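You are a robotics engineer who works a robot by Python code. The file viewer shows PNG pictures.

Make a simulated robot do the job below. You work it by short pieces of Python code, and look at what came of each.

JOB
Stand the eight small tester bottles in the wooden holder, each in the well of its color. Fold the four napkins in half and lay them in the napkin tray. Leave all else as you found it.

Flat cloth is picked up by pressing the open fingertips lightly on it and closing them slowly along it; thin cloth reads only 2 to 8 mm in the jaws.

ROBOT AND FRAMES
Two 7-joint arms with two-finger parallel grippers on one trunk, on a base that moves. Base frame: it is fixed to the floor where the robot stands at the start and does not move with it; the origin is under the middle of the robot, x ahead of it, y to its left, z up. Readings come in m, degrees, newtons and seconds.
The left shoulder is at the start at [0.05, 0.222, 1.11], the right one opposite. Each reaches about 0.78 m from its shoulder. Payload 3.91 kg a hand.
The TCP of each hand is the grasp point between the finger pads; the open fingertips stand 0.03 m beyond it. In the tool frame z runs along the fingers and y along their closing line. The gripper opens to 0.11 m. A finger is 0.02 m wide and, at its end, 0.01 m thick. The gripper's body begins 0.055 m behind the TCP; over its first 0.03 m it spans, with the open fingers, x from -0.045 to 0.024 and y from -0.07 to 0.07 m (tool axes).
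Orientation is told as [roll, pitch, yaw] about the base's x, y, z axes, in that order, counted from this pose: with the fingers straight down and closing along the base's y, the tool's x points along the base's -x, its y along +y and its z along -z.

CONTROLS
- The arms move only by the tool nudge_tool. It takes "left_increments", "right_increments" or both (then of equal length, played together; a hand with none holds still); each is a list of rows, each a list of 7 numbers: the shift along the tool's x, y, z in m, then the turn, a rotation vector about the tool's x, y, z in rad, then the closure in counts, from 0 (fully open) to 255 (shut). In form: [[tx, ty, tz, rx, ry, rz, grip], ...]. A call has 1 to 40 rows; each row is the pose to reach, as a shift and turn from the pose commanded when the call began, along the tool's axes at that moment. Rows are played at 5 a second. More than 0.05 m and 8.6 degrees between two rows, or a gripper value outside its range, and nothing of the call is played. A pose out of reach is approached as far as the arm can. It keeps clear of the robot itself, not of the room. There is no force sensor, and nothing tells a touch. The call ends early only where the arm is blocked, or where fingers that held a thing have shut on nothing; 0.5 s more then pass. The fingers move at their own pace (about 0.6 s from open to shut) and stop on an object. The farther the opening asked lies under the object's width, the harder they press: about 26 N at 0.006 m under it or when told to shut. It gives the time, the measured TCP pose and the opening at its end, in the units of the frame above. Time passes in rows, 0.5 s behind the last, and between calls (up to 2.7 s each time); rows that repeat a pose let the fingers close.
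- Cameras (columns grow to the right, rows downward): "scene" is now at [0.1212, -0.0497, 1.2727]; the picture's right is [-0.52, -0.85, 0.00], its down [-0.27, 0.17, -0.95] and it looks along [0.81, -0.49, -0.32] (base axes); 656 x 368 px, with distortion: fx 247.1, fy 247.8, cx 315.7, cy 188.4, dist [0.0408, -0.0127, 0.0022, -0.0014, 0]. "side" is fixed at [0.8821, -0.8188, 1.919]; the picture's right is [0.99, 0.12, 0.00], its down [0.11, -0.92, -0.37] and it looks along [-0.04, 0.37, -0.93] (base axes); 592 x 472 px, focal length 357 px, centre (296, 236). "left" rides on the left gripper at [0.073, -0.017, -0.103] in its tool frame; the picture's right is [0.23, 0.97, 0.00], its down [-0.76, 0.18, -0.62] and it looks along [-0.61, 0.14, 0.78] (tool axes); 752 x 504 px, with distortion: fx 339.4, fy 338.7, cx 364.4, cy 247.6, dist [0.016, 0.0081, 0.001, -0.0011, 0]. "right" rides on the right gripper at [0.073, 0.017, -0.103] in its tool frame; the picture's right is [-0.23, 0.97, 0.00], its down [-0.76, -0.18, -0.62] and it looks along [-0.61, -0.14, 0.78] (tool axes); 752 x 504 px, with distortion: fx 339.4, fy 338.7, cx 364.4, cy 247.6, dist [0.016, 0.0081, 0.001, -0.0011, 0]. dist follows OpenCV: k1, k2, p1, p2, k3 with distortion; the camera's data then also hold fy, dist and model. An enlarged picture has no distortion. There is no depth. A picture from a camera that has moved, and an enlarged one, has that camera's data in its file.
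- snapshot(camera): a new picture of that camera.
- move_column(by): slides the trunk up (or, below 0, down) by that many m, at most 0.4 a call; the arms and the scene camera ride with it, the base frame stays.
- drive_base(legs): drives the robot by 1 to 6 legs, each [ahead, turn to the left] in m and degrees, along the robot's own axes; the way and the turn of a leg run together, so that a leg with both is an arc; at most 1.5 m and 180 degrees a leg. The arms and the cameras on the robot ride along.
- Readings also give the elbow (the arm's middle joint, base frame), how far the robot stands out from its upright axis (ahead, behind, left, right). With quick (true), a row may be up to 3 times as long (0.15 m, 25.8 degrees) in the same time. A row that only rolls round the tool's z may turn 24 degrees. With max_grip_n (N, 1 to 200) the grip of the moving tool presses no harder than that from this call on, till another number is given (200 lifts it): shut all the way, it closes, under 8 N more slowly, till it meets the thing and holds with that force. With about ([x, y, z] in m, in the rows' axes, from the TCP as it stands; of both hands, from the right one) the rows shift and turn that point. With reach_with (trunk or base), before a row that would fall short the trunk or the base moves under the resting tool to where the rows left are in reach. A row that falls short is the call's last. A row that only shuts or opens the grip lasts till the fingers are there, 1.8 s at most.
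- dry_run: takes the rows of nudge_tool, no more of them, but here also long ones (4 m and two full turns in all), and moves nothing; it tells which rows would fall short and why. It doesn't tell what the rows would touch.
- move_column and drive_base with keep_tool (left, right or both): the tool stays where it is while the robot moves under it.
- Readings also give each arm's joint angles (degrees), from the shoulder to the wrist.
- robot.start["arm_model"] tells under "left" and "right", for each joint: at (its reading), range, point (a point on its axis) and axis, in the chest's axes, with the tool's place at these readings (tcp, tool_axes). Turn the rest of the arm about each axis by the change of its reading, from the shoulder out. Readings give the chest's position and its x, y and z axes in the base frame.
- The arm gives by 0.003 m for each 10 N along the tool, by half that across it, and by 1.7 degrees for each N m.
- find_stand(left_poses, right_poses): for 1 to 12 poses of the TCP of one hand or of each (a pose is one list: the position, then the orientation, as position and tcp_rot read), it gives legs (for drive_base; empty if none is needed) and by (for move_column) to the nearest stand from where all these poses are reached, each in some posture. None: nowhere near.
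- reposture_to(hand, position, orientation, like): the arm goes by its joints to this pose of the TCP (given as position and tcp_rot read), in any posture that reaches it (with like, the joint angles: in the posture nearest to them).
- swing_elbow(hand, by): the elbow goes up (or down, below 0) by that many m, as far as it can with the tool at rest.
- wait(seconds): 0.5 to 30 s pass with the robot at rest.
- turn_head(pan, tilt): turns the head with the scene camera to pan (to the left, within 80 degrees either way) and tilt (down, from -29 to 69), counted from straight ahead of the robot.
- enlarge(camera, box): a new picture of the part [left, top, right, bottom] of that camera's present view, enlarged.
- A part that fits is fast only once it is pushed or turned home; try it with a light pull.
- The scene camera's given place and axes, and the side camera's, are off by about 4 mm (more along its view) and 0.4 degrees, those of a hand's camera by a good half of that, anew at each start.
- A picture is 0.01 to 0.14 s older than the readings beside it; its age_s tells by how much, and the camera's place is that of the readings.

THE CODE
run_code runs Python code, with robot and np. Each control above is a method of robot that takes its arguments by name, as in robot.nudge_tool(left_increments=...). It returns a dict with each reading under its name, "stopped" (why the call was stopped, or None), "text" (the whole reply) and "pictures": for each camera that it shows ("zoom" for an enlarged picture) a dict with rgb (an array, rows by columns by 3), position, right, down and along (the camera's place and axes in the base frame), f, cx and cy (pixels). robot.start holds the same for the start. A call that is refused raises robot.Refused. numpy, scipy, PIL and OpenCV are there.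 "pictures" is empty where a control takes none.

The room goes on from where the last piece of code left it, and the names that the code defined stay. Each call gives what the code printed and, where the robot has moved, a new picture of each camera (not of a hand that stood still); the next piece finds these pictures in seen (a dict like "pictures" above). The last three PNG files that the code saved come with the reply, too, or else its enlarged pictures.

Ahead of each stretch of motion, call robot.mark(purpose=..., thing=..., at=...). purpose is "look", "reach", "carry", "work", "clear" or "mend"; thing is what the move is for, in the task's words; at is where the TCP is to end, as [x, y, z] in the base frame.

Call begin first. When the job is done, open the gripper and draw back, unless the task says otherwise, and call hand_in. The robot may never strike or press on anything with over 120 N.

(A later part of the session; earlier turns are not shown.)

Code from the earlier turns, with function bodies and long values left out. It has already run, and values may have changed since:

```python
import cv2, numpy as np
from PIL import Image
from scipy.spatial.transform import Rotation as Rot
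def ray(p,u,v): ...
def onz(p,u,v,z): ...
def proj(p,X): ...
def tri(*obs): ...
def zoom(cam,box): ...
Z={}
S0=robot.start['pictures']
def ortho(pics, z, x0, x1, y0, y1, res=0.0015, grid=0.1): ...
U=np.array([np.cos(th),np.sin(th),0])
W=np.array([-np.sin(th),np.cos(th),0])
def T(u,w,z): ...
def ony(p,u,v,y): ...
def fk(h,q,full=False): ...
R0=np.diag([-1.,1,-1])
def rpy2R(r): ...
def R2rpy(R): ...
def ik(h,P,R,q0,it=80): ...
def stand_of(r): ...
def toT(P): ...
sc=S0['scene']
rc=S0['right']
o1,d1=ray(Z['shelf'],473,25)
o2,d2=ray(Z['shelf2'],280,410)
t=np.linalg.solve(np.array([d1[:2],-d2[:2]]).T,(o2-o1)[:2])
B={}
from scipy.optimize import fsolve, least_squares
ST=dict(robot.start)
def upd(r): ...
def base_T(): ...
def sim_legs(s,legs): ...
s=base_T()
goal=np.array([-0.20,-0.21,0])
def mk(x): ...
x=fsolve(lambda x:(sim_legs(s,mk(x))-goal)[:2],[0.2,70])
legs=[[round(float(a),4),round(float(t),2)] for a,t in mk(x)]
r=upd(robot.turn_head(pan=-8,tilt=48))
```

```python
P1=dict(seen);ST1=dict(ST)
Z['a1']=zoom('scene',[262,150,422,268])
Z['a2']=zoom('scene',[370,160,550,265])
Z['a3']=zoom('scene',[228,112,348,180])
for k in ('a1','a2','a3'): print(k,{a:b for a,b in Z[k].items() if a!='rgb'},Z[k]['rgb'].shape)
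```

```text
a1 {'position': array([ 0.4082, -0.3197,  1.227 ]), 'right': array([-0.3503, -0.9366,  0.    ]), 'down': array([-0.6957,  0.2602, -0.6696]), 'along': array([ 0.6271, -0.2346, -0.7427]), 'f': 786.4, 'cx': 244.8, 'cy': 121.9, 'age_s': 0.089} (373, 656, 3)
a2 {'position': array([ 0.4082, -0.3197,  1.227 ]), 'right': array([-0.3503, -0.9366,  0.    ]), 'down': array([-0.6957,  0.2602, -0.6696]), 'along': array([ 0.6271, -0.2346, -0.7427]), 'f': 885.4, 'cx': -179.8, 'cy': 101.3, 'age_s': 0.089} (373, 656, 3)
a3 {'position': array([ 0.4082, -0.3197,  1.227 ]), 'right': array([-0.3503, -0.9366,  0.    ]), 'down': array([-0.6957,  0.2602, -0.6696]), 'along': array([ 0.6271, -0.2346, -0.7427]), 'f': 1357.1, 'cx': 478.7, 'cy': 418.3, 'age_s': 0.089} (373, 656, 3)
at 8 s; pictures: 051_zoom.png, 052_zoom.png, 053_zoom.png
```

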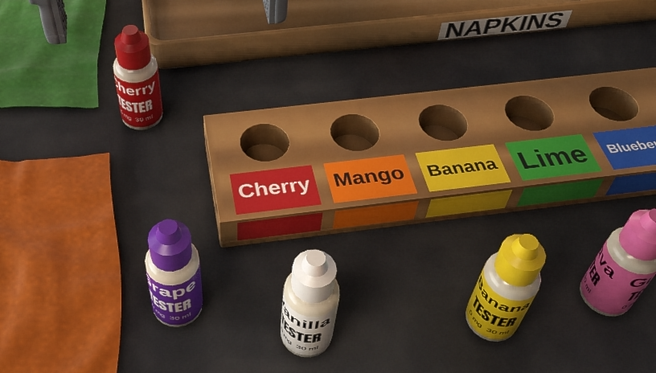

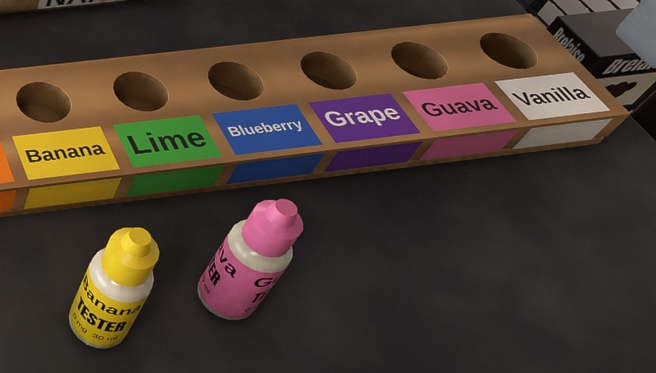

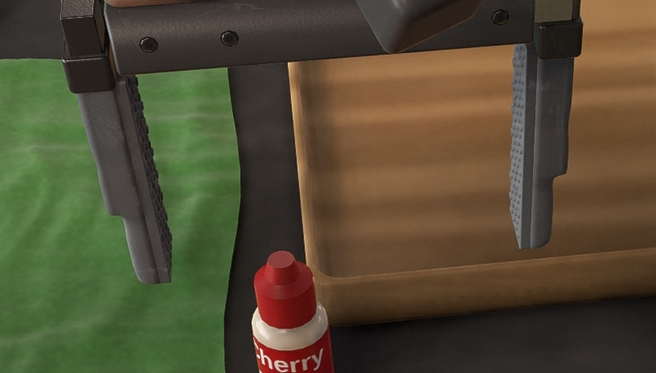

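```python
Z['l1']=zoom('left',[30,0,350,210])
Z['l2']=zoom('left',[320,130,530,270])
Z['l3']=zoom('left',[170,130,290,210])
for k in ('l1','l2','l3'): print(k,{a:b for a,b in Z[k].items() if a!='rgb'},Z[k]['rgb'].shape)
```

```text
l1 {'position': array([ 0.652 , -0.3975,  1.0732]), 'right': array([-0.0143,  0.9999, -0.0008]), 'down': array([0.7835, 0.0117, 0.6213]), 'along': array([ 0.6213,  0.0084, -0.7836]), 'f': 817.6, 'cx': 785.8, 'cy': 592.6, 'age_s': 0.097} (503, 752, 3)
l2 {'position': array([ 0.652 , -0.3975,  1.0732]), 'right': array([-0.0143,  0.9999, -0.0008]), 'down': array([0.7835, 0.0117, 0.6213]), 'along': array([ 0.6213,  0.0084, -0.7836]), 'f': 1217.7, 'cx': 159.2, 'cy': 422.7, 'age_s': 0.097} (503, 752, 3)
l3 {'position': array([ 0.652 , -0.3975,  1.0732]), 'right': array([-0.0143,  0.9999, -0.0008]), 'down': array([0.7835, 0.0117, 0.6213]), 'along': array([ 0.6213,  0.0084, -0.7836]), 'f': 2135.4, 'cx': 1216.0, 'cy': 739.6, 'age_s': 0.097} (503, 752, 3)
at 8 s; pictures: 054_zoom.png, 055_zoom.png, 056_zoom.png
```

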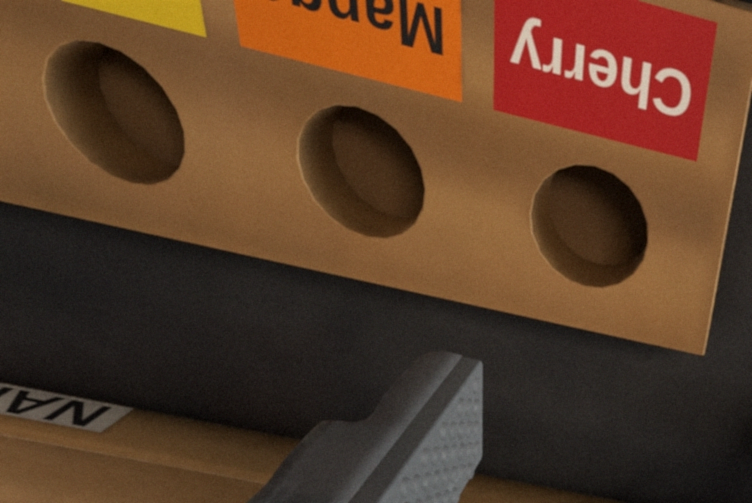

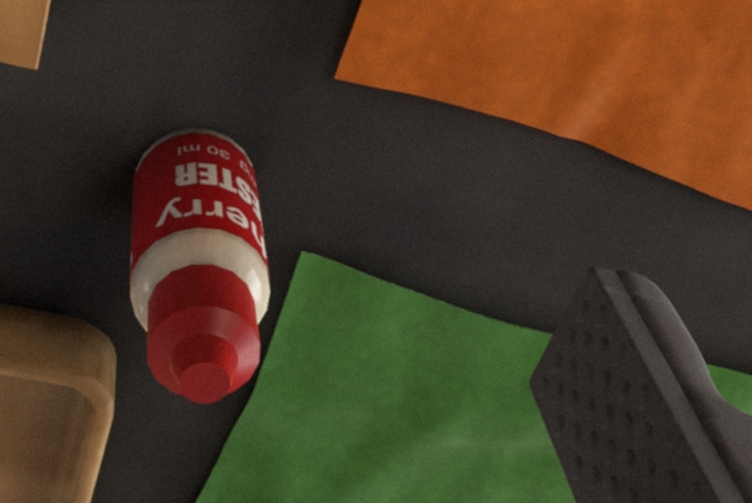

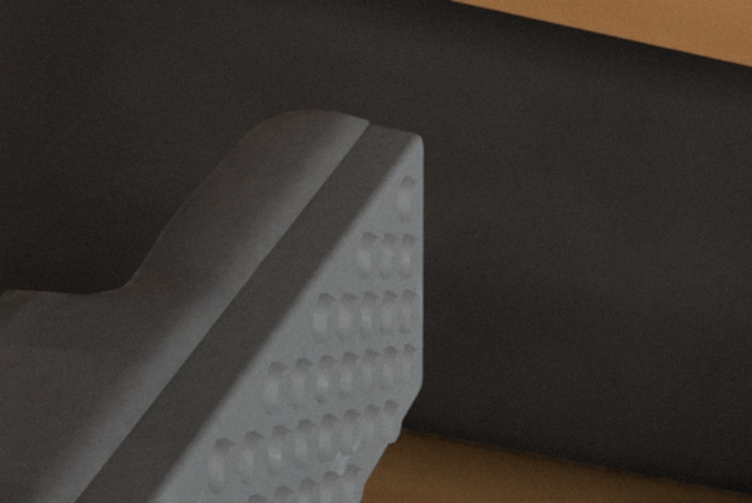

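```python
Z['r1']=zoom('right',[210,150,490,300])
Z['r2']=zoom('right',[480,20,752,210])
Z['r3']=zoom('right',[460,130,580,210])
for k in ('r1','r2','r3'): print(k,{a:b for a,b in Z[k].items() if a!='rgb'},Z[k]['rgb'].shape)
```

```text
r1 {'position': array([ 0.4223, -0.6999,  1.1425]), 'right': array([0.432 , 0.9019, 0.0001]), 'down': array([ 0.7049, -0.3377,  0.6238]), 'along': array([ 0.5626, -0.2694, -0.7816]), 'f': 914.6, 'cx': 413.8, 'cy': 312.6, 'age_s': 0.088} (503, 752, 3)
r2 {'position': array([ 0.4223, -0.6999,  1.1425]), 'right': array([0.432 , 0.9019, 0.0001]), 'down': array([ 0.7049, -0.3377,  0.6238]), 'along': array([ 0.5626, -0.2694, -0.7816]), 'f': 903.4, 'cx': -260.6, 'cy': 601.8, 'age_s': 0.088} (503, 752, 3)
r3 {'position': array([ 0.4223, -0.6999,  1.1425]), 'right': array([0.432 , 0.9019, 0.0001]), 'down': array([ 0.7049, -0.3377,  0.6238]), 'along': array([ 0.5626, -0.2694, -0.7816]), 'f': 2133.2, 'cx': -598.1, 'cy': 739.4, 'age_s': 0.088} (503, 752, 3)
at 8 s; pictures: 057_zoom.png, 058_zoom.png, 059_zoom.png
```

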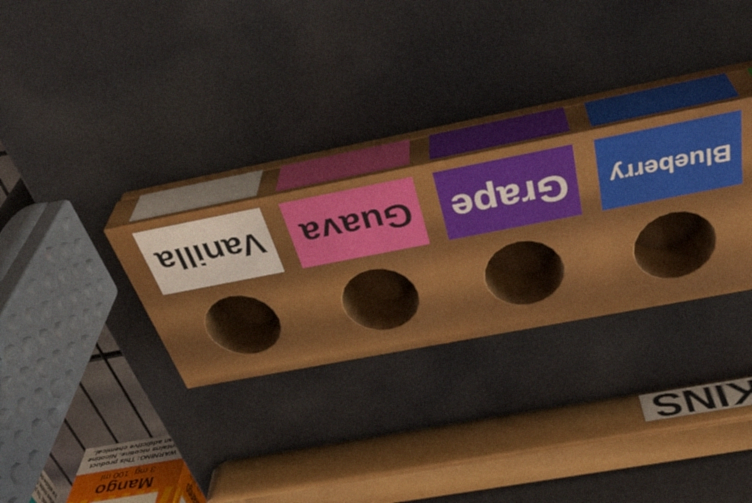

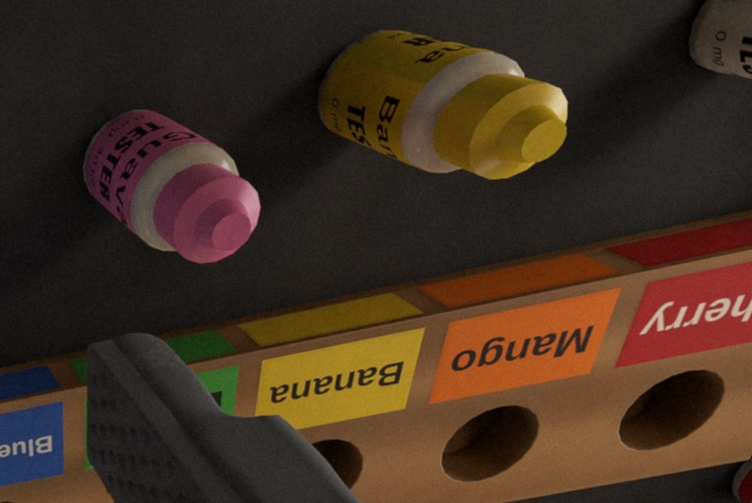

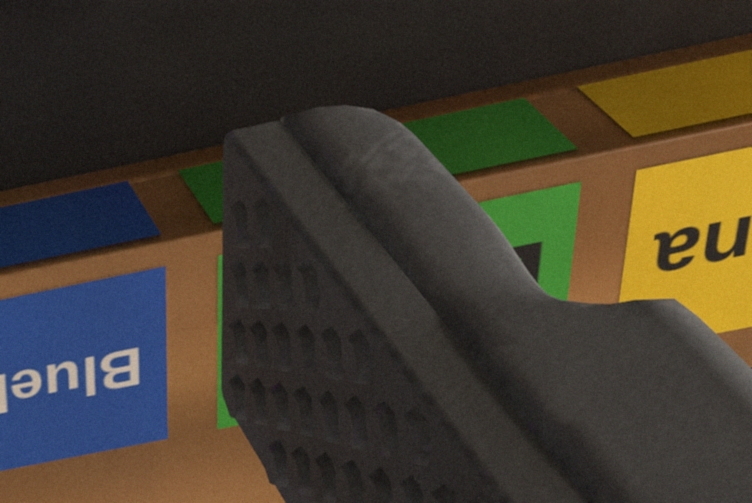

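```python
OBS=[];FOBS=[]
def add(cam,p,d,sig=1.2):
    for n,(u,v) in d.items(): OBS.append((cam,p,n,u,v,sig))
add('side',Z['s8'],dict(Hnl=(241,187),Hfl=(399,238),L0nl=(238,208),L0fl=(294,225),L0fr=(258,316),L0nr=(201,299),L1nl=(196,313),L1fl=(250,331),L1fr=(212,424),L1nr=(154,407),w0=(319,285),w1=(274.5,392.5),Ofr=(440,143),Gnr=(527,160),grape=(181,71),vanilla=(72,178),cherry=(479,145)))
add('side',Z['s1'],dict(banana=(113,290),guava=(70,394),w2=(303,385)))
add('side',Z['s2'],dict(mango=(440,86),lime=(386,231),blueberry=(351,355),Gfl=(319,143),Gfr=(231,428)))
add('side',Z['s3'],dict(L4nl=(284,16),L4fl=(327,30),L4fr=(293,108),L4nr=(251,93),L5nl=(246,105),L5fl=(289,120),L5fr=(253,203),L5nr=(210,187),L6nl=(204,198),L6fl=(249,214),L6fr=(213,301),L6nr=(167,285),L7nl=(161,297),L7fl=(208,313),L7fr=(170,403),L7nr=(123,386),Hnr=(110,401),w4=(344.5,82),w5=(306,174),w6=(266,271),w7=(224,372)))
add('scene',Z['c1'],dict(grape=(173,167),vanilla=(314,171),banana=(492,142),guava=(595,115),cherry=(79,48),w0=(223.5,145.5),w1=(309,130),w2=(390,113.5),w3=(468,98.5),w4=(542,85),w5=(614,71),Hfl=(155,133),Ofr=(59,187)))
add('scene',Z['c2'],dict(mango=(121,78),lime=(286,64),blueberry=(406,51),Gnr=(535,306),Gfl=(170,192),Gfr=(478,153)))
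add('scene',Z['a1'],dict(Hfl=(204,116),L0fl=(230,174),L0fr=(315,165),L0nr=(321,205),L0nl=(232,214),w0=(264.5,142),w1=(354.5,132),w2=(443,122.5),w3=(529,113),w4=(614,104),Ofr=(108,153),Gnr=(97,107),grape=(168,227),vanilla=(316,258),banana=(525,242)))
add('scene',Z['a2'],dict(w3=(141,91),w4=(236,81),w5=(329,71),w6=(420,60.5),w7=(508.5,51),banana=(138,236),guava=(285,207),Hnr=(628,113)))
add('scene',Z['a3'],dict(cherry=(281,260)))
add('left',Z['l1'],dict(w0=(589.5,226),w1=(361,171.5),w2=(115,113),L0fl=(696,161),L0fr=(495,109),L0nl=(715,21),L1fl=(462,102),L1fr=(241,46),Hfl=(705,355)))
add('left',Z['l2'],dict(cherry=(205,383),Ofr=(335,78),Gnr=(301,251)),1.5)
add('right',Z['r1'],dict(w7=(243,324.5),w6=(380.5,299),w5=(524.5,272.5),w4=(674.5,244.5),L7nr=(133,233),L7nl=(260,208),L7fl=(284,272),L7fr=(163,295),L6nr=(280,203),L6nl=(413,176),L6fl=(430,243),L6fr=(303,268),L5nr=(433,172),L5nl=(572,145),L5fl=(581,214),L5fr=(449,239),L4nr=(595,140),L4nl=(740,111),L4fl=(742,182),L4fr=(603,210),Hnr=(105,230)))
add('right',Z['r2'],dict(guava=(231,232),banana=(544,140),w1=(490,444),w0=(672,410),L1nr=(449,322),L1nl=(620,288),L1fl=(600,367),L1fr=(429,404)))
def toolpose(st,h): return np.array(st[h+'_position']),rpy2R(st[h+'_tcp_rot'])
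# finger corners: (cam,pic,hand pose,width,sx,sy,u,v)
tl=toolpose(ST1,'left');tr=toolpose(ST1,'right')
FOBS+=[('left',Z['l2'],tl,0.11,1,1,591,266,2.5),('left',Z['l2'],tl,0.11,-1,1,529,384,2.5),('left',Z['l3'],tl,0.11,1,-1,423,135,4),('left',Z['l3'],tl,0.11,-1,-1,423,387,4),
 ('right',Z['r1'],tr,0.11,1,-1,68,201,2.5),('right',Z['r1'],tr,0.11,-1,-1,117,289,2.5),('right',Z['r3'],tr,0.11,1,1,225,131,4),('right',Z['r3'],tr,0.11,-1,1,226,413,4),
 ('scene',Z['a3'],tl,0.11,1,1,171,283,2.5),('scene',Z['a3'],tl,0.11,1,-1,520,249,2.5)]
CAMS=['scene','side','left','right'];CAL={c:np.zeros(6) for c in CAMS};PT={}
def cal(p,cam,x=None):
    x=CAL[cam] if x is None else x
    A=np.array([p['right'],p['down'],p['along']]).T
    u_,_,vt=np.linalg.svd(A);A=u_@vt
    q=dict(p);q['position']=np.array(p['position'])+A@x[:3]
    A2=A@Rot.from_rotvec(x[3:]).as_matrix()
    q['right'],q['down'],q['along']=A2.T
    return q
def pproj(p,X):
    if p.get('dist') is not None: return proj(p,X)[0]
    d=X-p['position'];z=d@p['along'];return np.array([p['cx']+p['f']*(d@p['right'])/z,p['cy']+p['f']*(d@p['down'])/z])
FP=np.array([0.01,0.0,0.03])
def bundle(verbose=True):
    global FP
    names=sorted({o[2] for o in OBS})
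    names=[n for n in names if sum(o[2]==n for o in OBS)>=2]
    X0=[PT[n] if n in PT else tri(*[(o[1],o[3],o[4]) for o in OBS if o[2]==n])[0] for n in names]
    pics={}
    for o in OBS+FOBS: pics[id(o[1])]=(o[0],o[1])
    pid=[k for k in pics if pics[k][0]!='side']
    # one small pose error per distinct camera place
    places=sorted({(pics[k][0],)+tuple(np.round(pics[k][1]['position'],4)) for k in pid})
    pl={k:places.index((pics[k][0],)+tuple(np.round(pics[k][1]['position'],4))) for k in pid}
    x0=np.r_[np.concatenate([CAL[c] for c in CAMS]),FP,np.concatenate(X0),np.zeros(3*len(places))]
    N=len(names)
    def f(x,det=False):
        C={c:x[6*i:6*i+6] for i,c in enumerate(CAMS)};fp=x[24:27];X=dict(zip(names,x[27:27+3*N].reshape(-1,3)));E=x[27+3*N:].reshape(-1,3)
        cp={k:cal(p,c,C[c]) for k,(c,p) in pics.items()}
        cp2={}
        for k in cp:
            cp2[k]=dict(cp[k])
            if k in pl: cp2[k]['position']=cp[k]['position']+E[pl[k]]
        res=[];D=[]
        for c,p,n,u,v,s in OBS:
            if n in X:
                e=(pproj(cp2[id(p)],X[n])-[u,v]);res+=list(e/s);D.append((c,n,e))
        for c,p,(P,R),wd,sx,sy,u,v,s in FOBS:
            e=pproj(cp[id(p)],P+R@np.array([sx*fp[0],sy*(wd/2+fp[1]),fp[2]]))-[u,v];res+=list(e/s);D.append((c,'finger',e))
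        for c in CAMS:
            k=1 if c in('scene','side') else 0.6
            res+=list(C[c]/(k*np.array([.003,.003,.005,.006,.006,.006])))
        res+=list((fp-[0.01,0.0005,0.03])/[0.001,0.001,0.0007])
        res+=list(E.ravel()/0.0005)
        hz=[X[n][2] for n in names if n[0] in 'wLH' and n[:2] not in('wh',)]
        res+=list((np.array(hz)-np.mean(hz))/0.0004)
        tz=[X[n][2] for n in names if n in B]
        res+=list((np.array(tz)-np.mean(tz))/0.0003)
        return D if det else np.array(res)
    sol=least_squares(f,x0,x_scale=0.001,loss='soft_l1',f_scale=2,max_nfev=12)
    x=sol.x
    for i,c in enumerate(CAMS): CAL[c]=x[6*i:6*i+6]
    FP=x[24:27];PT.update(dict(zip(names,x[27:27+3*N].reshape(-1,3))))
    if verbose:
        for c in CAMS: print(c,CAL[c][:3]*1000,np.degrees(CAL[c][3:]))
        print('FP',FP,'rms',np.sqrt(np.mean(sol.fun**2)));print('place errs',x[27+3*N:].reshape(-1,3)*1000)
        for c,n,e in f(x,True):
            if np.abs(e).max()>2.5: print('  big',c,n,e)
bundle()
for n in PT:
    if n[0]!='L': print(n,toT(PT[n]))
```

```text
scene [ 1.2925  2.5737 -9.4392] [-0.208   0.3896  0.0003]
side [ 1.0474 -1.6981 -6.5176] [ 0.3409  0.1373 -0.1304]
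left [-0.0453  0.2738 -6.3898] [-0.0881 -0.0444 -0.0315]
right [ 1.0775 -2.0845  1.8266] [-0.1562 -0.1778 -0.0448]
FP [0.0098 0.0008 0.0282] rms 0.6861867045027054
place errs [[ 0.021  -0.3834  0.1833]
 [ 0.8976  0.0525  0.3593]
 [ 0.294   0.0905 -0.1664]
 [-0.3408 -0.4265  0.2796]]
  big side L1fl [ 0.6616 -2.5675]
  big side guava [0.0663 3.0532]
  big scene L0fr [-4.225   0.0292]
  big scene L0nl [4.9831 0.4306]
  big right L1fl [-4.942   3.0918]
  big right finger [0.7997 3.0692]
  big right finger [ -2.3512 -11.4516]
Gfl [0.577  0.0675 0.8101]
Gfr [ 0.5751 -0.1807  0.808 ]
Gnr [ 0.3233 -0.1739  0.8041]
Hfl [ 0.2788 -0.2487  0.8323]
Hnr [ 0.1919 -0.7579  0.8323]
Ofr [ 0.2756 -0.1811  0.8067]
banana [ 0.1175 -0.4027  0.8871]
blueberry [ 0.633  -0.1324  0.8874]
cherry [ 0.3106 -0.2058  0.8874]
grape [ 0.1518 -0.2186  0.8875]
guava [ 0.123  -0.4783  0.8873]
lime [ 0.6337 -0.0321  0.8874]
mango [0.6435 0.0973 0.8873]
vanilla [ 0.1229 -0.2918  0.8874]
w0 [ 0.2492 -0.2871  0.8322]
w1 [ 0.2494 -0.349   0.8322]
w2 [ 0.2496 -0.4107  0.8324]
w3 [ 0.2494 -0.4725  0.8323]
w4 [ 0.2501 -0.5348  0.8323]
w5 [ 0.2502 -0.5965  0.8325]
w6 [ 0.2505 -0.6585  0.8325]
w7 [ 0.2507 -0.7203  0.8325]
at 8 s; pictures: none, as the robot has not moved
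```

```python
from scipy.ndimage import map_coordinates, gaussian_filter, gaussian_filter1d
NAMES=['cherry','mango','banana','lime','blueberry','grape','guava','vanilla']
def samp(p,X):
    sh=X.shape[:-1];uv=proj(p,X.reshape(-1,3));h,w=p['rgb'].shape[:2]
    ok=((uv[:,0]>1)&(uv[:,0]<w-2)&(uv[:,1]>1)&(uv[:,1]<h-2)).reshape(sh)
    im=gaussian_filter(p['rgb'].astype(float),(0.8,0.8,0))
    v=np.stack([map_coordinates(im[...,c],[uv[:,1]-PIXO,uv[:,0]-PIXO],order=1,mode='nearest') for c in range(3)],-1).reshape(sh+(3,))
    return v,ok
PIXO=0.0
def peak(g,s):
    i=np.argmax(g[2:-2])+2;d=g[i-1]-2*g[i]+g[i+1]
    return s[i]+(0.5*(g[i-1]-g[i+1])/d if d<0 else 0)*(s[1]-s[0]),g[i]
def fit_well(p,C,rad=0.0162,span=0.003,minfrac=0.6,angs=None):
    C=np.array(C,float)
    for it in range(2):
        a=np.linspace(0,2*np.pi,72,endpoint=False) if angs is None else angs
        s=np.arange(-span,span+1e-9,0.0001)
        D=np.stack([np.cos(a),np.sin(a),0*a],1)
        v,ok=samp(p,C+D[:,None]*(rad+s)[None,:,None])
        L=np.log(v.sum(-1)+10);g=gaussian_filter1d(L,2,axis=1,order=1)
        pts=[];
        for i in range(len(a)):
            if ok[i].all():
                r,gg=peak(g[i],s)
                if gg>0.006: pts.append(C[:2]+D[i,:2]*(rad+r))
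        if len(pts)<minfrac*len(a): return None
        pts=np.array(pts)
        so=least_squares(lambda x:np.r_[np.linalg.norm(pts-x[:2],axis=1)-x[2],3*(x[2]-rad)],[C[0],C[1],rad],loss='cauchy',f_scale=0.0002)
        C[:2]=so.x[:2];span=0.0015
    inl=np.mean(np.abs(so.fun[:-1])<0.0004)*len(pts)/len(a)
    return (C,so.x[2],inl) if inl>minfrac else None
def fit_label(p,cs):
    cs=np.array(cs,float)
    for it in range(2):
        lines=[];span=0.0025 if it==0 else 0.0012
        cen=cs.mean(0)
        for i in range(4):
            A,Bb=cs[i],cs[(i+1)%4];t=(Bb-A)/np.linalg.norm(Bb-A);n=np.array([-t[1],t[0],0]);n*=np.sign(n@(A-cen))
            q=A+np.linspace(0.08,0.92,24)[:,None]*(Bb-A);s=np.arange(-span,span+1e-9,0.0001)
            v,ok=samp(p,q[:,None]+n*s[None,:,None])
            if ok.all(1).mean()<0.7: return None
            g=np.linalg.norm(gaussian_filter1d(v,2,axis=1,order=1),axis=-1)
            idx=np.where(ok.all(1))[0];off=np.array([peak(g[j],s)[0] for j in idx]);xx=(q[idx]-A)@t
            so=least_squares(lambda x:x[0]+x[1]*xx-off,[np.median(off),0],loss='cauchy',f_scale=0.00015)
            if np.mean(np.abs(so.fun)<0.0003)<0.75: return None
            lines.append((A+n*so.x[0],t+n*so.x[1]))
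        new=[]
        for i in range(4):
            (a,d),(b,e)=lines[i-1],lines[i];tt=np.linalg.solve(np.array([d[:2],-e[:2]]).T,(b-a)[:2]);new.append(a+d*tt[0])
        cs=np.array(new)
    return cs
def model_holder():
    zh=np.mean([PT['w%d'%i][2] for i in range(8)])
    Wl=np.array([PT['w%d'%i] for i in range(8)]);A=np.c_[np.ones(8),np.arange(8)]
    co=np.linalg.lstsq(A,Wl,rcond=None)[0];co[:,2]=[zh,0]
    off={c:np.mean([PT['L%d%s'%(i,c)]-(co[0]+i*co[1]) for i in range(8) if 'L%d%s'%(i,c) in PT],0)*[1,1,0] for c in('nl','fl','fr','nr')}
    return co,off
def auto(cam,p,wells=range(8),labels=range(8),sig=0.7):
    co,off=model_holder();q=cal(p,cam);got=[]
    for i in wells:
        r=fit_well(q,co[0]+i*co[1])
        if r is not None:
            uv=proj(q,r[0])[0];OBS.append((cam,p,'w%d'%i,uv[0],uv[1],sig));got.append('w%d(%.1f)'%(i,r[1]*2000))
    for i in labels:
        r=fit_label(q,[co[0]+i*co[1]+off[c] for c in('nl','fl','fr','nr')])
        if r is not None:
            for c,X in zip(('nl','fl','fr','nr'),r):
                uv=proj(q,X)[0];OBS.append((cam,p,'L%d%s'%(i,c),uv[0],uv[1],sig*1.5))
            got.append('L%d'%i)
    print(cam,got)
OBS0=list(OBS)
OBS[:]=[o for o in OBS0 if o[2][0] not in 'wL']
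OBS[:]=[o[:5]+(2.0,) for o in OBS]
for cam,k in [('side','s8'),('side','s1'),('side','s3'),('scene','c1'),('scene','a1'),('scene','a2'),('left','l1'),('right','r1'),('right','r2')]:
    auto(cam,Z[k])
bundle()
for n in PT:
    if n[0]!='L': print(n,toT(PT[n]))
def overlay(cam,p,X,name,scale=1,col=(0,255,255)):
    im=cv2.resize(p['rgb'],None,fx=scale,fy=scale,interpolation=cv2.INTER_CUBIC);q=cal(p,cam)
    for uv in proj(q,np.array(X)):
        if np.abs(uv).max()<3000: cv2.circle(im,tuple(int(round(((a+0.5)*scale-0.5)*16)) for a in uv),16,col,-1,cv2.LINE_AA,4)
    if name: Image.fromarray(im).save(name)
    return im
def fing(tp,wd): return [tp[0]+tp[1]@np.array([sx*FP[0],sy*(wd/2+FP[1]),FP[2]]) for sx in(1,-1) for sy in (1,-1)]
overlay('left',Z['l2'],list(PT.values())+fing(tl,0.11),'o1.png')
overlay('right',Z['r3'],list(PT.values())+fing(tr,0.11),'o2.png')
overlay('scene',Z['a3'],list(PT.values())+fing(tl,0.11),'o3.png');
```

```text
side ['w0(32.3)', 'w1(32.3)', 'L0', 'L1']
side ['w0(32.0)', 'w1(32.0)', 'w2(32.0)', 'L0', 'L1', 'L2']
side ['w4(32.1)', 'w5(32.0)', 'w6(32.1)', 'w7(32.0)', 'L4', 'L5', 'L6', 'L7']
scene ['w0(32.1)', 'w1(32.1)', 'w2(32.2)', 'w3(32.0)', 'w4(32.1)', 'w5(32.2)', 'L0', 'L2']
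scene ['w0(32.2)', 'w1(32.2)', 'w2(32.2)', 'w3(32.0)', 'w4(32.2)', 'L0', 'L1', 'L2', 'L3']
scene ['w2(32.2)', 'w3(32.2)', 'w4(32.2)', 'w5(32.3)', 'w6(32.1)', 'w7(31.9)', 'L2', 'L3', 'L4', 'L5', 'L6', 'L7']
left ['w0(32.2)', 'w1(32.4)', 'w2(32.4)']
right ['w4(32.1)', 'w5(32.1)', 'w6(32.0)', 'w7(32.0)', 'L4', 'L5', 'L6', 'L7']
right ['w0(32.2)', 'w1(32.2)', 'L1']
scene [ -1.9361   1.3995 -12.9058] [-0.2844  0.4745  0.0283]
side [ 1.2375 -1.6506 -6.4854] [ 0.3381  0.1498 -0.1329]
left [-0.1687  0.2526 -6.4948] [-0.0871 -0.0471 -0.0318]
right [ 1.3198 -1.7886  1.8101] [-0.1628 -0.1703 -0.0439]
FP [0.0098 0.0008 0.0281] rms 85.89085180505953
place errs [[-0.0999 -0.1719  0.064 ]
 [ 0.3753  0.1593  0.2297]
 [-0.1992 -0.2806 -0.0218]
 [-0.0596  3.8216  3.3312]]
  big side guava [-0.5784  2.8399]
  big scene grape [ 3.35   -0.6563]
  big scene Ofr [ 2.6411 -1.6017]
  big scene mango [4.1734 0.2022]
  big scene lime [ 2.7055 -0.1179]
  big scene Gnr [ 3.0364 -0.8754]
  big scene Gfl [ 3.5379 -0.5198]
  big scene Hfl [8.5269 1.6974]
  big scene Ofr [11.2408  1.9093]
  big scene Gnr [10.5714  2.4704]
  big scene grape [13.4751  2.1377]
  big scene vanilla [11.3075  0.921 ]
  big scene banana [9.8447 0.6238]
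  big scene banana [8.7585 1.2217]
  big scene guava [6.8246 1.7931]
  big scene Hnr [0.2962 2.572 ]
  big scene cherry [18.1502  5.9035]
  big side L2nl [ 7.8418 -1.6622]
  big side L2fl [ 7.5545 -2.0731]
  big side L2fr [ 8.5675 -2.155 ]
  big side L2nr [ 9.1199 -1.8015]
  big scene L0nl [ 3.3384 -1.62  ]
  big scene L0fl [ 2.6704 -1.3841]
  big scene L2nl [-5.8831 -8.3675]
  big scene L2fl [-5.4083 -7.7433]
  big scene L2fr [-6.8792 -7.0138]
  big scene L2nr [-7.5876 -7.7804]
  big scene w0 [9.7074 2.2276]
  big scene w1 [8.6045 2.1759]
  big scene w2 [7.0512 2.1853]
  big scene w3 [6.0889 2.9898]
  big scene w4 [5.0919 2.5278]
  big scene L0nl [11.4715  1.3691]
  big scene L0fl [10.575   1.8547]
  big scene L0fr [8.8097 2.1071]
  big scene L0nr [9.9476 1.3833]
  big scene L1nl [10.105   0.3943]
  big scene L1fl [8.3276 2.4509]
  big scene L1fr [7.811  1.9365]
  big scene L1nr [8.532  1.1181]
  big scene L2nl [ 2.6653 -7.0138]
  big scene L2fl [ 2.8537 -5.5949]
  big scene L2fr [ 0.5103 -5.753 ]
  big scene L2nr [ 0.3162 -6.8539]
  big scene L3nl [ 19.6522 -18.7152]
  big scene L3fl [31.6962  2.7153]
  big scene L3fr [-12.537  11.022]
  big scene L3nr [-29.76    -8.9318]
  big scene w2 [7.8232 2.4171]
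  big scene w3 [6.7524 3.2844]
  big scene w4 [5.7312 2.8315]
  big scene w5 [4.3912 3.3414]
  big scene w6 [2.9546 3.324 ]
  big scene w7 [1.5752 3.8518]
  big scene L2nl [ 2.8877 -7.9044]
  big scene L2fl [ 2.9475 -6.4686]
  big scene L2fr [ 0.3893 -6.5017]
  big scene L2nr [ 0.2786 -7.8271]
  big scene L3nl [ 21.8093 -21.2345]
  big scene L3fl [35.687   3.0822]
  big scene L3fr [-14.2915  12.3258]
  big scene L3nr [-33.7755 -10.0231]
  big scene L4nl [6.0611 1.1603]
  big scene L4fl [6.0566 3.0705]
  big scene L4fr [4.201  3.1053]
  big scene L4nr [3.7104 1.6842]
  big scene L5nl [3.6322 1.5439]
  big scene L5fl [4.6494 2.8594]
  big scene L5fr [3.3709 3.5924]
  big scene L6nl [1.6413 2.5089]
  big scene L6fl [2.6298 3.417 ]
  big scene L6fr [1.1534 3.2465]
  big scene L6nr [0.32   2.7519]
  big scene L7fl [1.0858 3.0082]
  big scene L7fr [-0.3408  3.4742]
  big scene L7nr [-1.185   2.8434]
  big right L1fl [ 4.7882 -1.9538]
  big left finger [ 3.0162 -0.0595]
  big right finger [-2.646  -3.2937]
  big right finger [ -5.5599 -16.2138]
  big scene finger [8.8198 2.7523]
  big scene finger [6.9613 3.4477]
Gfl [0.577  0.0675 0.8101]
Gfr [ 0.5751 -0.1807  0.808 ]
Gnr [ 0.3233 -0.1739  0.8041]
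Hfl [ 0.2788 -0.2487  0.8323]
Hnr [ 0.1919 -0.7579  0.8323]
Ofr [ 0.2756 -0.1811  0.8068]
banana [ 0.1175 -0.4027  0.8872]
blueberry [ 0.633  -0.1324  0.8874]
cherry [ 0.3106 -0.2058  0.8875]
grape [ 0.1518 -0.2185  0.8875]
guava [ 0.123  -0.4783  0.8873]
lime [ 0.6337 -0.0321  0.8874]
mango [0.6435 0.0973 0.8873]
vanilla [ 0.1229 -0.2918  0.8874]
w0 [ 0.2493 -0.287   0.8323]
w1 [ 0.2496 -0.3489  0.8323]
w2 [ 0.2499 -0.4105  0.8325]
w3 [ 0.2496 -0.4724  0.8324]
w4 [ 0.2503 -0.5347  0.8325]
w5 [ 0.2503 -0.5965  0.8326]
w6 [ 0.2506 -0.6584  0.8325]
w7 [ 0.2508 -0.7203  0.8325]
at 8 s; pictures: o1.png, o2.png, o3.png
```

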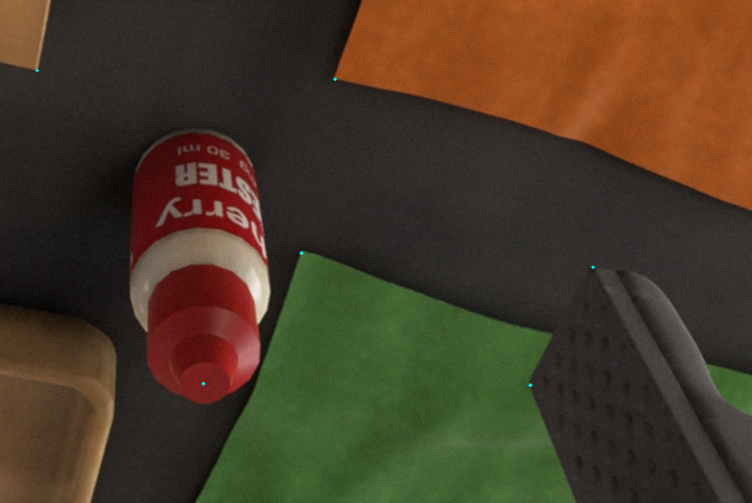

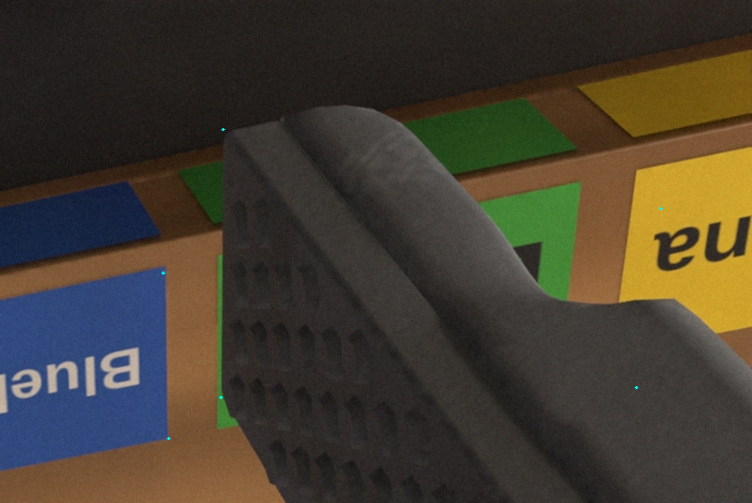

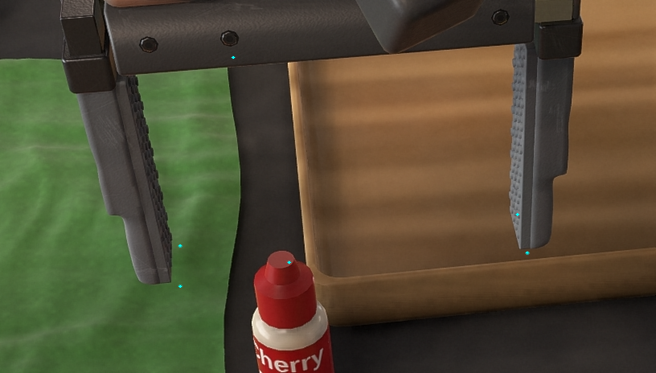

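```python
FOBS[:]=[o for o in FOBS if not(o[6]==226 and o[7]==413)]
def bundle(verbose=True,iters=6):
    global FP
    names=sorted({o[2] for o in OBS})
    ish=lambda n:n[0] in 'wLH' and n not in B
    names=[n for n in names if ish(n) or n in B or sum(o[2]==n for o in OBS)>=2]
    ni={n:i for i,n in enumerate(names)}
    X0=[]
    for n in names:
        ob=[o for o in OBS if o[2]==n]
        if ish(n): X0.append(onz(cal(ob[0][1],ob[0][0]),ob[0][3],ob[0][4],PT['w0'][2]))
        else: X0.append(PT[n] if n in PT else tri(*[(cal(o[1],o[0]),o[3],o[4]) for o in ob])[0])
    key=lambda c,p:(c,)+tuple(np.round(p['position'],4))
    places=sorted({key(o[0],o[1]) for o in OBS});pi={k:i for i,k in enumerate(places)}
    def prep(obs,iu):
        A=[];Pp=[];xy=[];F=[]
        for o in obs:
            q=cal(o[1],o[0],np.zeros(6));a=np.array([q['right'],q['down'],q['along']]).T
            d=a.T@ray(q,o[iu],o[iu+1])[1];A.append(a);Pp.append(q['position']);xy.append(d[:2]/d[2]);F.append(q['f'])
        return np.array(A),np.array(Pp),np.array(xy),np.array(F),np.array([CAMS.index(o[0]) for o in obs]),np.array([o[-1] for o in obs])
    ob=[o for o in OBS if o[2] in ni]
    A,Pp,xy,F,ci,sg=prep(ob,3);xi=np.array([ni[o[2]] for o in ob]);ei=np.array([pi[key(o[0],o[1])] for o in ob])
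    A2,Pp2,xy2,F2,ci2,sg2=prep(FOBS,6)
    N=len(names);hi=[ni[n] for n in names if ish(n)];ti=[ni[n] for n in names if n in B]
    x=np.r_[np.concatenate([CAL[c] for c in CAMS]),FP,np.concatenate(X0),np.zeros(6*len(places))]
    def f(x):
        C=x[:24].reshape(4,6);fp=x[24:27];X=x[27:27+3*N].reshape(-1,3);E=x[27+3*N:].reshape(-1,6)
        RC=Rot.from_rotvec(C[:,3:]).as_matrix()
        d=np.einsum('nji,nj->ni',A,X[xi]-Pp-E[ei,:3])-C[ci,:3];d=d-np.cross(E[ei,3:],d);d=np.einsum('nji,nj->ni',RC[ci],d)
        e1=(d[:,:2]/d[:,2:]-xy)*F[:,None]
        Xf=np.array([o[2][0]+o[2][1]@np.array([o[4]*fp[0],o[5]*(o[3]/2+fp[1]),fp[2]]) for o in FOBS])
        d=np.einsum('nji,nj->ni',A2,Xf-Pp2)-C[ci2,:3];d=np.einsum('nji,nj->ni',RC[ci2],d)
        e2=(d[:,:2]/d[:,2:]-xy2)*F2[:,None]
        pri=[(C/(np.array([1,1,.6,.6])[:,None]*np.array([.003,.003,.006,.006,.006,.006]))).ravel(),(fp-[0.01,0.0005,0.03])/[0.001,0.001,0.0007],(E/np.array([.0005]*3+[.001]*3)).ravel(),(X[hi,2]-X[hi,2].mean())/0.0002,(X[ti,2]-X[ti,2].mean())/0.0002]
        return np.concatenate([(e1/sg[:,None]).ravel(),(e2/sg2[:,None]).ravel()]+pri),e1,e2
    no=2*(len(ob)+len(FOBS))
    for it in range(iters):
        r=f(x)[0];J=np.stack([(f(x+1e-6*np.eye(1,len(x),k)[0])[0]-r)/1e-6 for k in range(len(x))],1)
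        wt=np.ones(len(r))
        if it>0: wt[:no]=1/np.sqrt(1+(r[:no]/2)**2)
        x=x-np.linalg.lstsq(J*wt[:,None],r*wt,rcond=None)[0]
    r,e1,e2=f(x);cov=np.linalg.inv((J*wt[:,None]).T@(J*wt[:,None]));sd=np.sqrt(np.diag(cov))
    for i,c in enumerate(CAMS): CAL[c]=x[6*i:6*i+6]
    FP=x[24:27];PT.update(dict(zip(names,x[27:27+3*N].reshape(-1,3))))
    if verbose:
        for c in CAMS: print(c,(CAL[c][:3]*1000).round(1),np.degrees(CAL[c][3:]).round(2))
        print('FP',FP,'rms',np.sqrt(np.mean(r[:no]**2)),'sd w3',sd[27+3*ni['w3']:30+3*ni['w3']]*1000)
        for k,e in zip(places,x[27+3*N:].reshape(-1,6)): print('  place',k[0],(e[:3]*1000).round(1),np.degrees(e[3:]).round(2))
        for o,e in zip(ob,e1):
            if np.abs(e).max()/o[-1]>2.5: print('  big',o[0],o[2],e)
        print('finger res',e2.round(1).tolist())
bundle()
for n in PT:
    if n[0]!='L': print(n,toT(PT[n]))
```

```text
scene [ 1.8  3.4 -9.3] [-0.28  0.3   0.08]
side [ 0.4 -1.6 -6.3] [ 0.32  0.21 -0.12]
left [-0.1 -0.5 -5. ] [-0.02 -0.02  0.07]
right [ 0.8 -2.5  3. ] [-0.06 -0.05 -0.05]
FP [0.0097 0.0007 0.0298] rms 0.21723699821534653 sd w3 [0.8861 0.6638 1.1709]
  place left [-0.   0.   0.1] [-0.01 -0.    0.01]
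  place right [ 0.2  0.1 -0. ] [-0.01  0.   -0.01]
  place scene [-0.1 -0.  -0.1] [-0.01  0.01 -0.  ]
  place scene [-0.1 -0.1 -0. ] [-0.    0.01  0.01]
  place side [0.  0.  0.1] [ 0.01  0.01 -0.  ]
finger res [[-0.0, -0.2], [0.4, -1.3], [0.0, 1.0], [-0.6, 0.4], [-0.4, -3.0], [0.3, 0.7], [-0.2, 0.3], [-0.4, -0.5], [-0.7, -0.3]]
Gfl [0.5784 0.069  0.8074]
Gfr [ 0.5763 -0.1797  0.805 ]
Gnr [ 0.3238 -0.1732  0.8012]
Hfl [ 0.2788 -0.2482  0.83  ]
Hnr [ 0.1916 -0.7578  0.83  ]
Ofr [ 0.2759 -0.1803  0.804 ]
banana [ 0.1168 -0.4022  0.8851]
blueberry [ 0.6342 -0.1315  0.8851]
cherry [ 0.3109 -0.2052  0.8851]
grape [ 0.1519 -0.218   0.8851]
guava [ 0.1225 -0.4775  0.8851]
lime [ 0.6349 -0.0309  0.8851]
mango [0.6449 0.0988 0.8851]
vanilla [ 0.1229 -0.2913  0.8851]
w0 [ 0.2493 -0.2864  0.83  ]
w1 [ 0.2496 -0.3483  0.83  ]
w2 [ 0.2499 -0.4102  0.83  ]
w3 [ 0.2498 -0.4721  0.8301]
w4 [ 0.2502 -0.5343  0.83  ]
w5 [ 0.2505 -0.5963  0.83  ]
w6 [ 0.2506 -0.6583  0.83  ]
w7 [ 0.2509 -0.7204  0.83  ]
Hnl [ 0.1903 -0.2491  0.8301]
at 8 s; pictures: none, as the robot has not moved
```

```python
def circ(C,r,n=36):
    a=np.linspace(0,2*np.pi,n,endpoint=False);return np.array(C)+r*np.stack([np.cos(a),np.sin(a),0*a],1)
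Z['a4']=zoom('scene',[280,213,352,268])
q=cal(Z['c3'],'scene');g=PT['grape']
def height_on(q,u,v,C,r):
    o,d=ray(q,u,v);a=d[:2]@d[:2];b=2*d[:2]@(o-C)[:2];c=(o-C)[:2]@(o-C)[:2]-r*r
    t=(-b-np.sqrt(b*b-4*a*c))/(2*a);return (o+t*d)[2]-0.8
for nm,uv,r in [('bottom',(207,305),0.0135),('label low',(207,297),0.015),('label top',(207,187),0.015),('cap low',(207,159),0.0113),('cap top',(207,119),0.0113)]:
    print(nm,height_on(q,*uv,g,r))
X=np.concatenate([circ([g[0],g[1],z],r) for z,r in[(0.8,0.0135),(0.803,0.0148),(0.85,0.0148),(0.858,0.0113),(0.875,0.0113)]])
overlay('scene',Z['c3'],X,'o1.png',2)
overlay('scene',Z['a4'],X,'o2.png',2)
X=np.concatenate([circ(PT['w%d'%i]-[0,0,d],0.016,60) for i in (0,1,2) for d in (0,0.02,0.025)])
p=dict(Z['l1']);p['rgb']=np.clip(p['rgb']*1.8,0,255).astype(np.uint8)
overlay('left',p,X,'o3.png',1.5);
```

```text
bottom 0.0016880621828212483
label low 0.006249257783910722
label top 0.051670599024373653
cap low 0.06038958095229774
cap top 0.07637553767668215
at 8 s; pictures: o1.png, o2.png, o3.png
```

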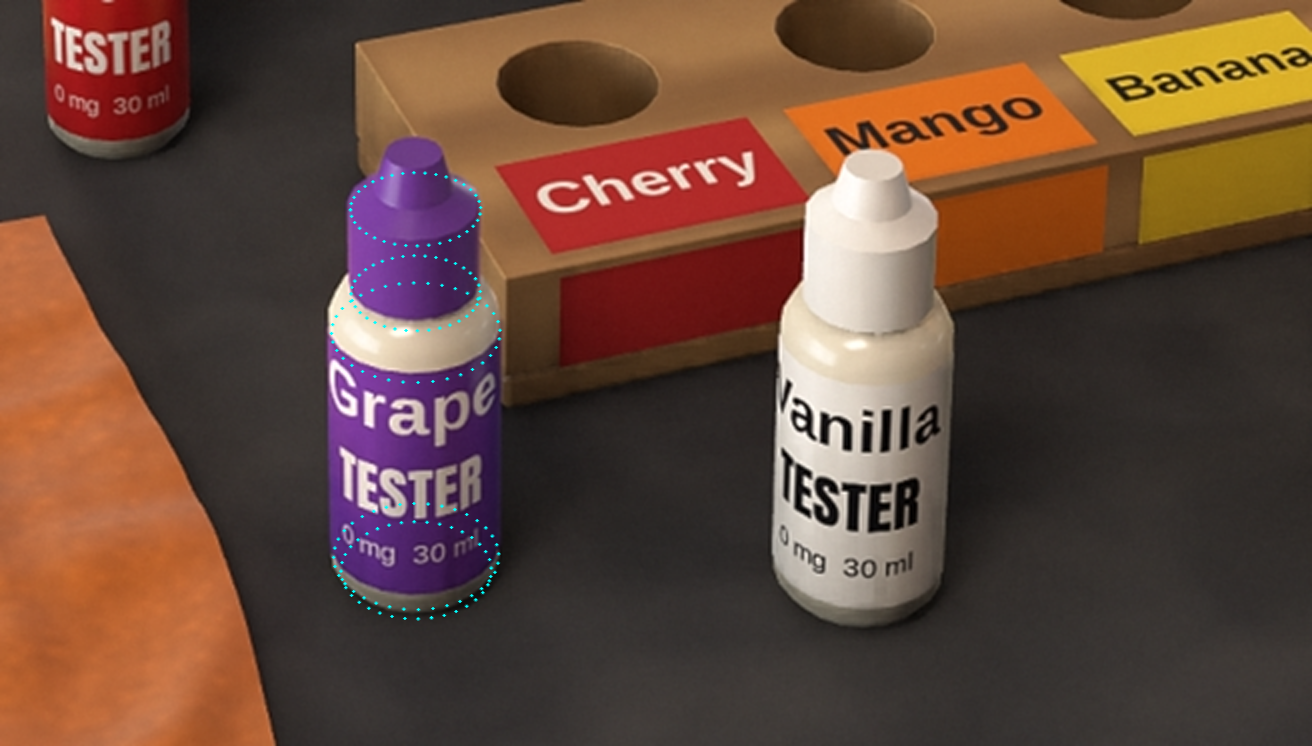

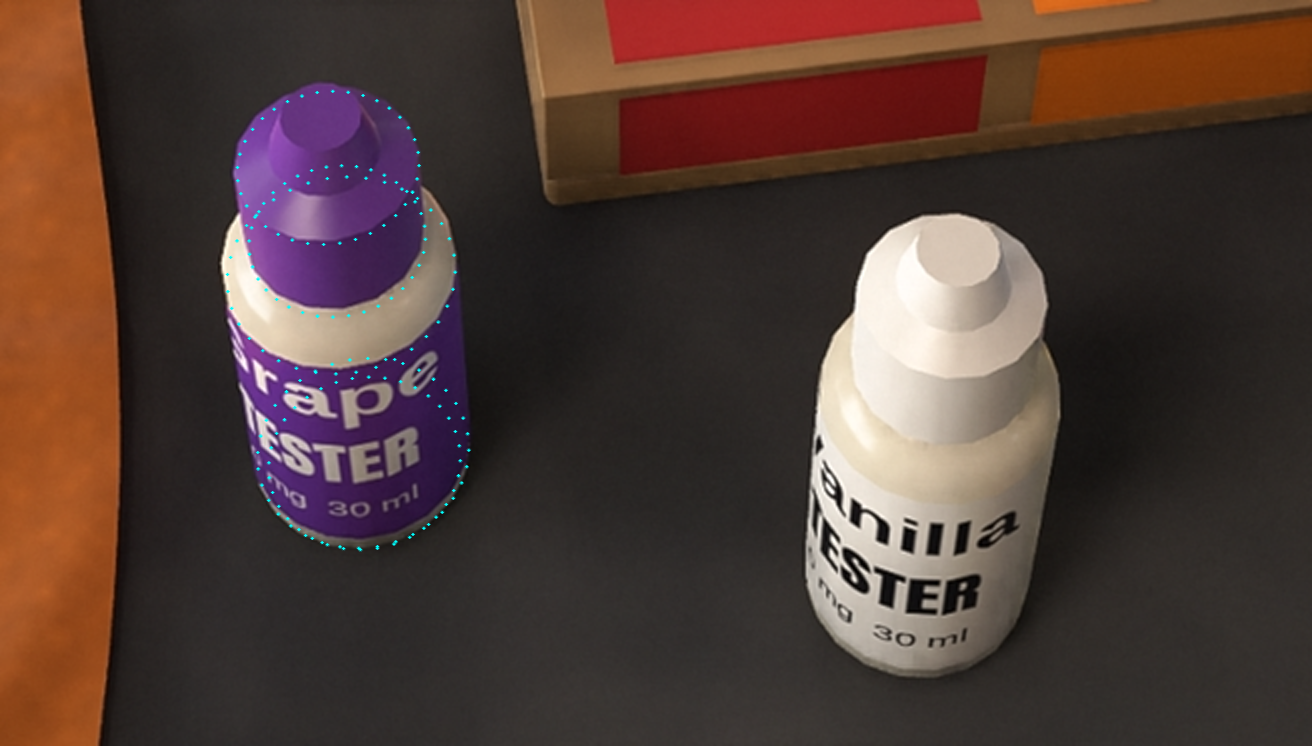

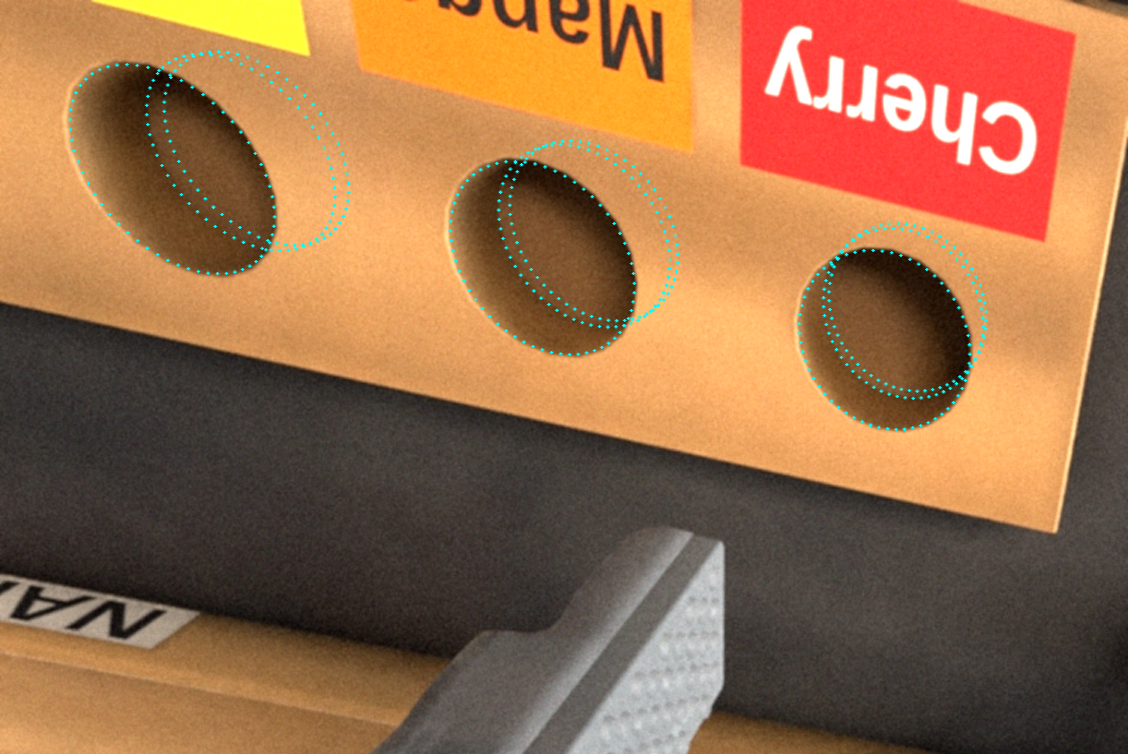

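```python
from scipy.spatial.transform import Slerp
def cnt(wd): return float(np.clip(255*(1-wd/0.11),0,255))
GR={'left':0.0,'right':0.0}
def RT(yaw=0,pitch=0,roll=0):
    # orientation in the table's frame: tilt first (pitch>0: fingers point ahead), then yaw
    return Rot.from_euler('z',yaw-12.6,degrees=True).as_matrix()@Rot.from_euler('y',-pitch,degrees=True).as_matrix()@Rot.from_euler('x',roll,degrees=True).as_matrix()@R0
def dense(h,wps,blend=0.03):
    P,R=toolpose(ST,h);Ps=[P];Rs=[R];Gs=[GR[h]]
    for w in wps:
        Ps.append(np.array(w[0],float));Rs.append(w[1] if len(w)>1 and w[1] is not None else Rs[-1]);Gs.append(w[2] if len(w)>2 and w[2] is not None else Gs[-1])
    Ps=np.array(Ps);RR=Rot.from_matrix(np.array(Rs))
    seg=[max(np.linalg.norm(Ps[i+1]-Ps[i]),(RR[i+1]*RR[i].inv()).magnitude()*0.3,1e-4) for i in range(len(Ps)-1)]
    s=np.r_[0,np.cumsum(seg)];ss=np.linspace(0,s[-1],400)
    X=np.stack([np.interp(ss,s,Ps[:,k]) for k in range(3)],1)
    for i in range(1,len(Ps)-1):
        b=min(blend,seg[i-1]*0.5,seg[i]*0.5);m=np.abs(ss-s[i])<b
        a=Ps[i]+(Ps[i-1]-Ps[i])*b/seg[i-1];c=Ps[i]+(Ps[i+1]-Ps[i])*b/seg[i];t=((ss[m]-s[i]+b)/(2*b))[:,None]
        X[m]=(1-t)**2*a+2*t*(1-t)*Ps[i]+t*t*c
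    return ss,X,Slerp(s,RR),np.interp(ss,s,Gs)
def profile(L,v,acc,dec):
    s=np.linspace(0,L,600);mid=(s[1:]+s[:-1])/2
    vv=np.minimum(v,np.minimum(np.sqrt(2*acc*mid),np.sqrt(2*dec*(L-mid))))
    return s,np.r_[0,np.cumsum(np.diff(s)/vv)]
def plan(left=None,right=None,v=0.04,acc=0.015,dec=0.008,blend=0.03):
    D={h:dense(h,w,blend) for h,w in(('left',left),('right',right)) if w}
    pr={h:profile(D[h][0][-1],v,acc,dec) for h in D}
    n=int(np.ceil(max(pr[h][1][-1] for h in D)));out={}
    for h in D:
        ss,X,sl,G=D[h];s,t=pr[h];sk=np.clip(np.interp(np.arange(1,n+1)/n*t[-1],t,s),0,ss[-1]*(1-1e-9))
        out[h]=[(np.array([np.interp(a,ss,X[:,k]) for k in range(3)]),sl(a).as_matrix(),float(np.interp(a,ss,G))) for a in sk]
    return out
def torows(pl):
    kw={}
    for h,L in pl.items():
        P0,Rr=toolpose(ST,h)
        kw[h+'_increments']=[[float(a) for a in np.r_[Rr.T@(P-P0),Rot.from_matrix(Rr.T@R).as_rotvec()]]+[int(round(g))] for P,R,g in L]
    return kw
def show(hs=('left','right')):
    for h in hs:
        R=toolpose(ST,h)[1]
        print(h,'T',toT(ST[h+'_position']),'rpyT',R2rpy(Rot.from_euler('z',12.6,degrees=True).as_matrix()@R).round(1),'w',ST[h+'_width'],'q',ST[h+'_joint angles'],'elbow',toT(ST[h+'_elbow']).round(3))
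    print('t',ST['t'],'base',base_T(),'chest z',ST['chest position'][2],'stopped',ST['stopped'])
def play(pl,**kw):
    r=upd(robot.nudge_tool(**torows(pl),**kw))
    for h in pl: GR[h]=int(round(pl[h][-1][2]))
    if r['stopped']: print('STOPPED',r['text'])
    return r
def dry(pl):
    r=robot.dry_run(**torows(pl));print('dry',{h:len(pl[h]) for h in pl},r['text'])
def mark(p,t,at): robot.mark(purpose=p,thing=t,at=[round(float(a),4) for a in at])
def at(P,z): return np.array([P[0],P[1],z])
ZG=0.8908;GO=cnt(0.05)
pl=plan(left=[(at(PT['cherry'],0.945),RT(),GO),(at(PT['cherry'],ZG),)],right=[(at(PT['guava'],0.955),RT(),GO),(at(PT['guava'],ZG),)])
dry(pl)
```

```text
dry {'left': 10, 'right': 10} every row is in reach
at 8 s; pictures: scene, side
```

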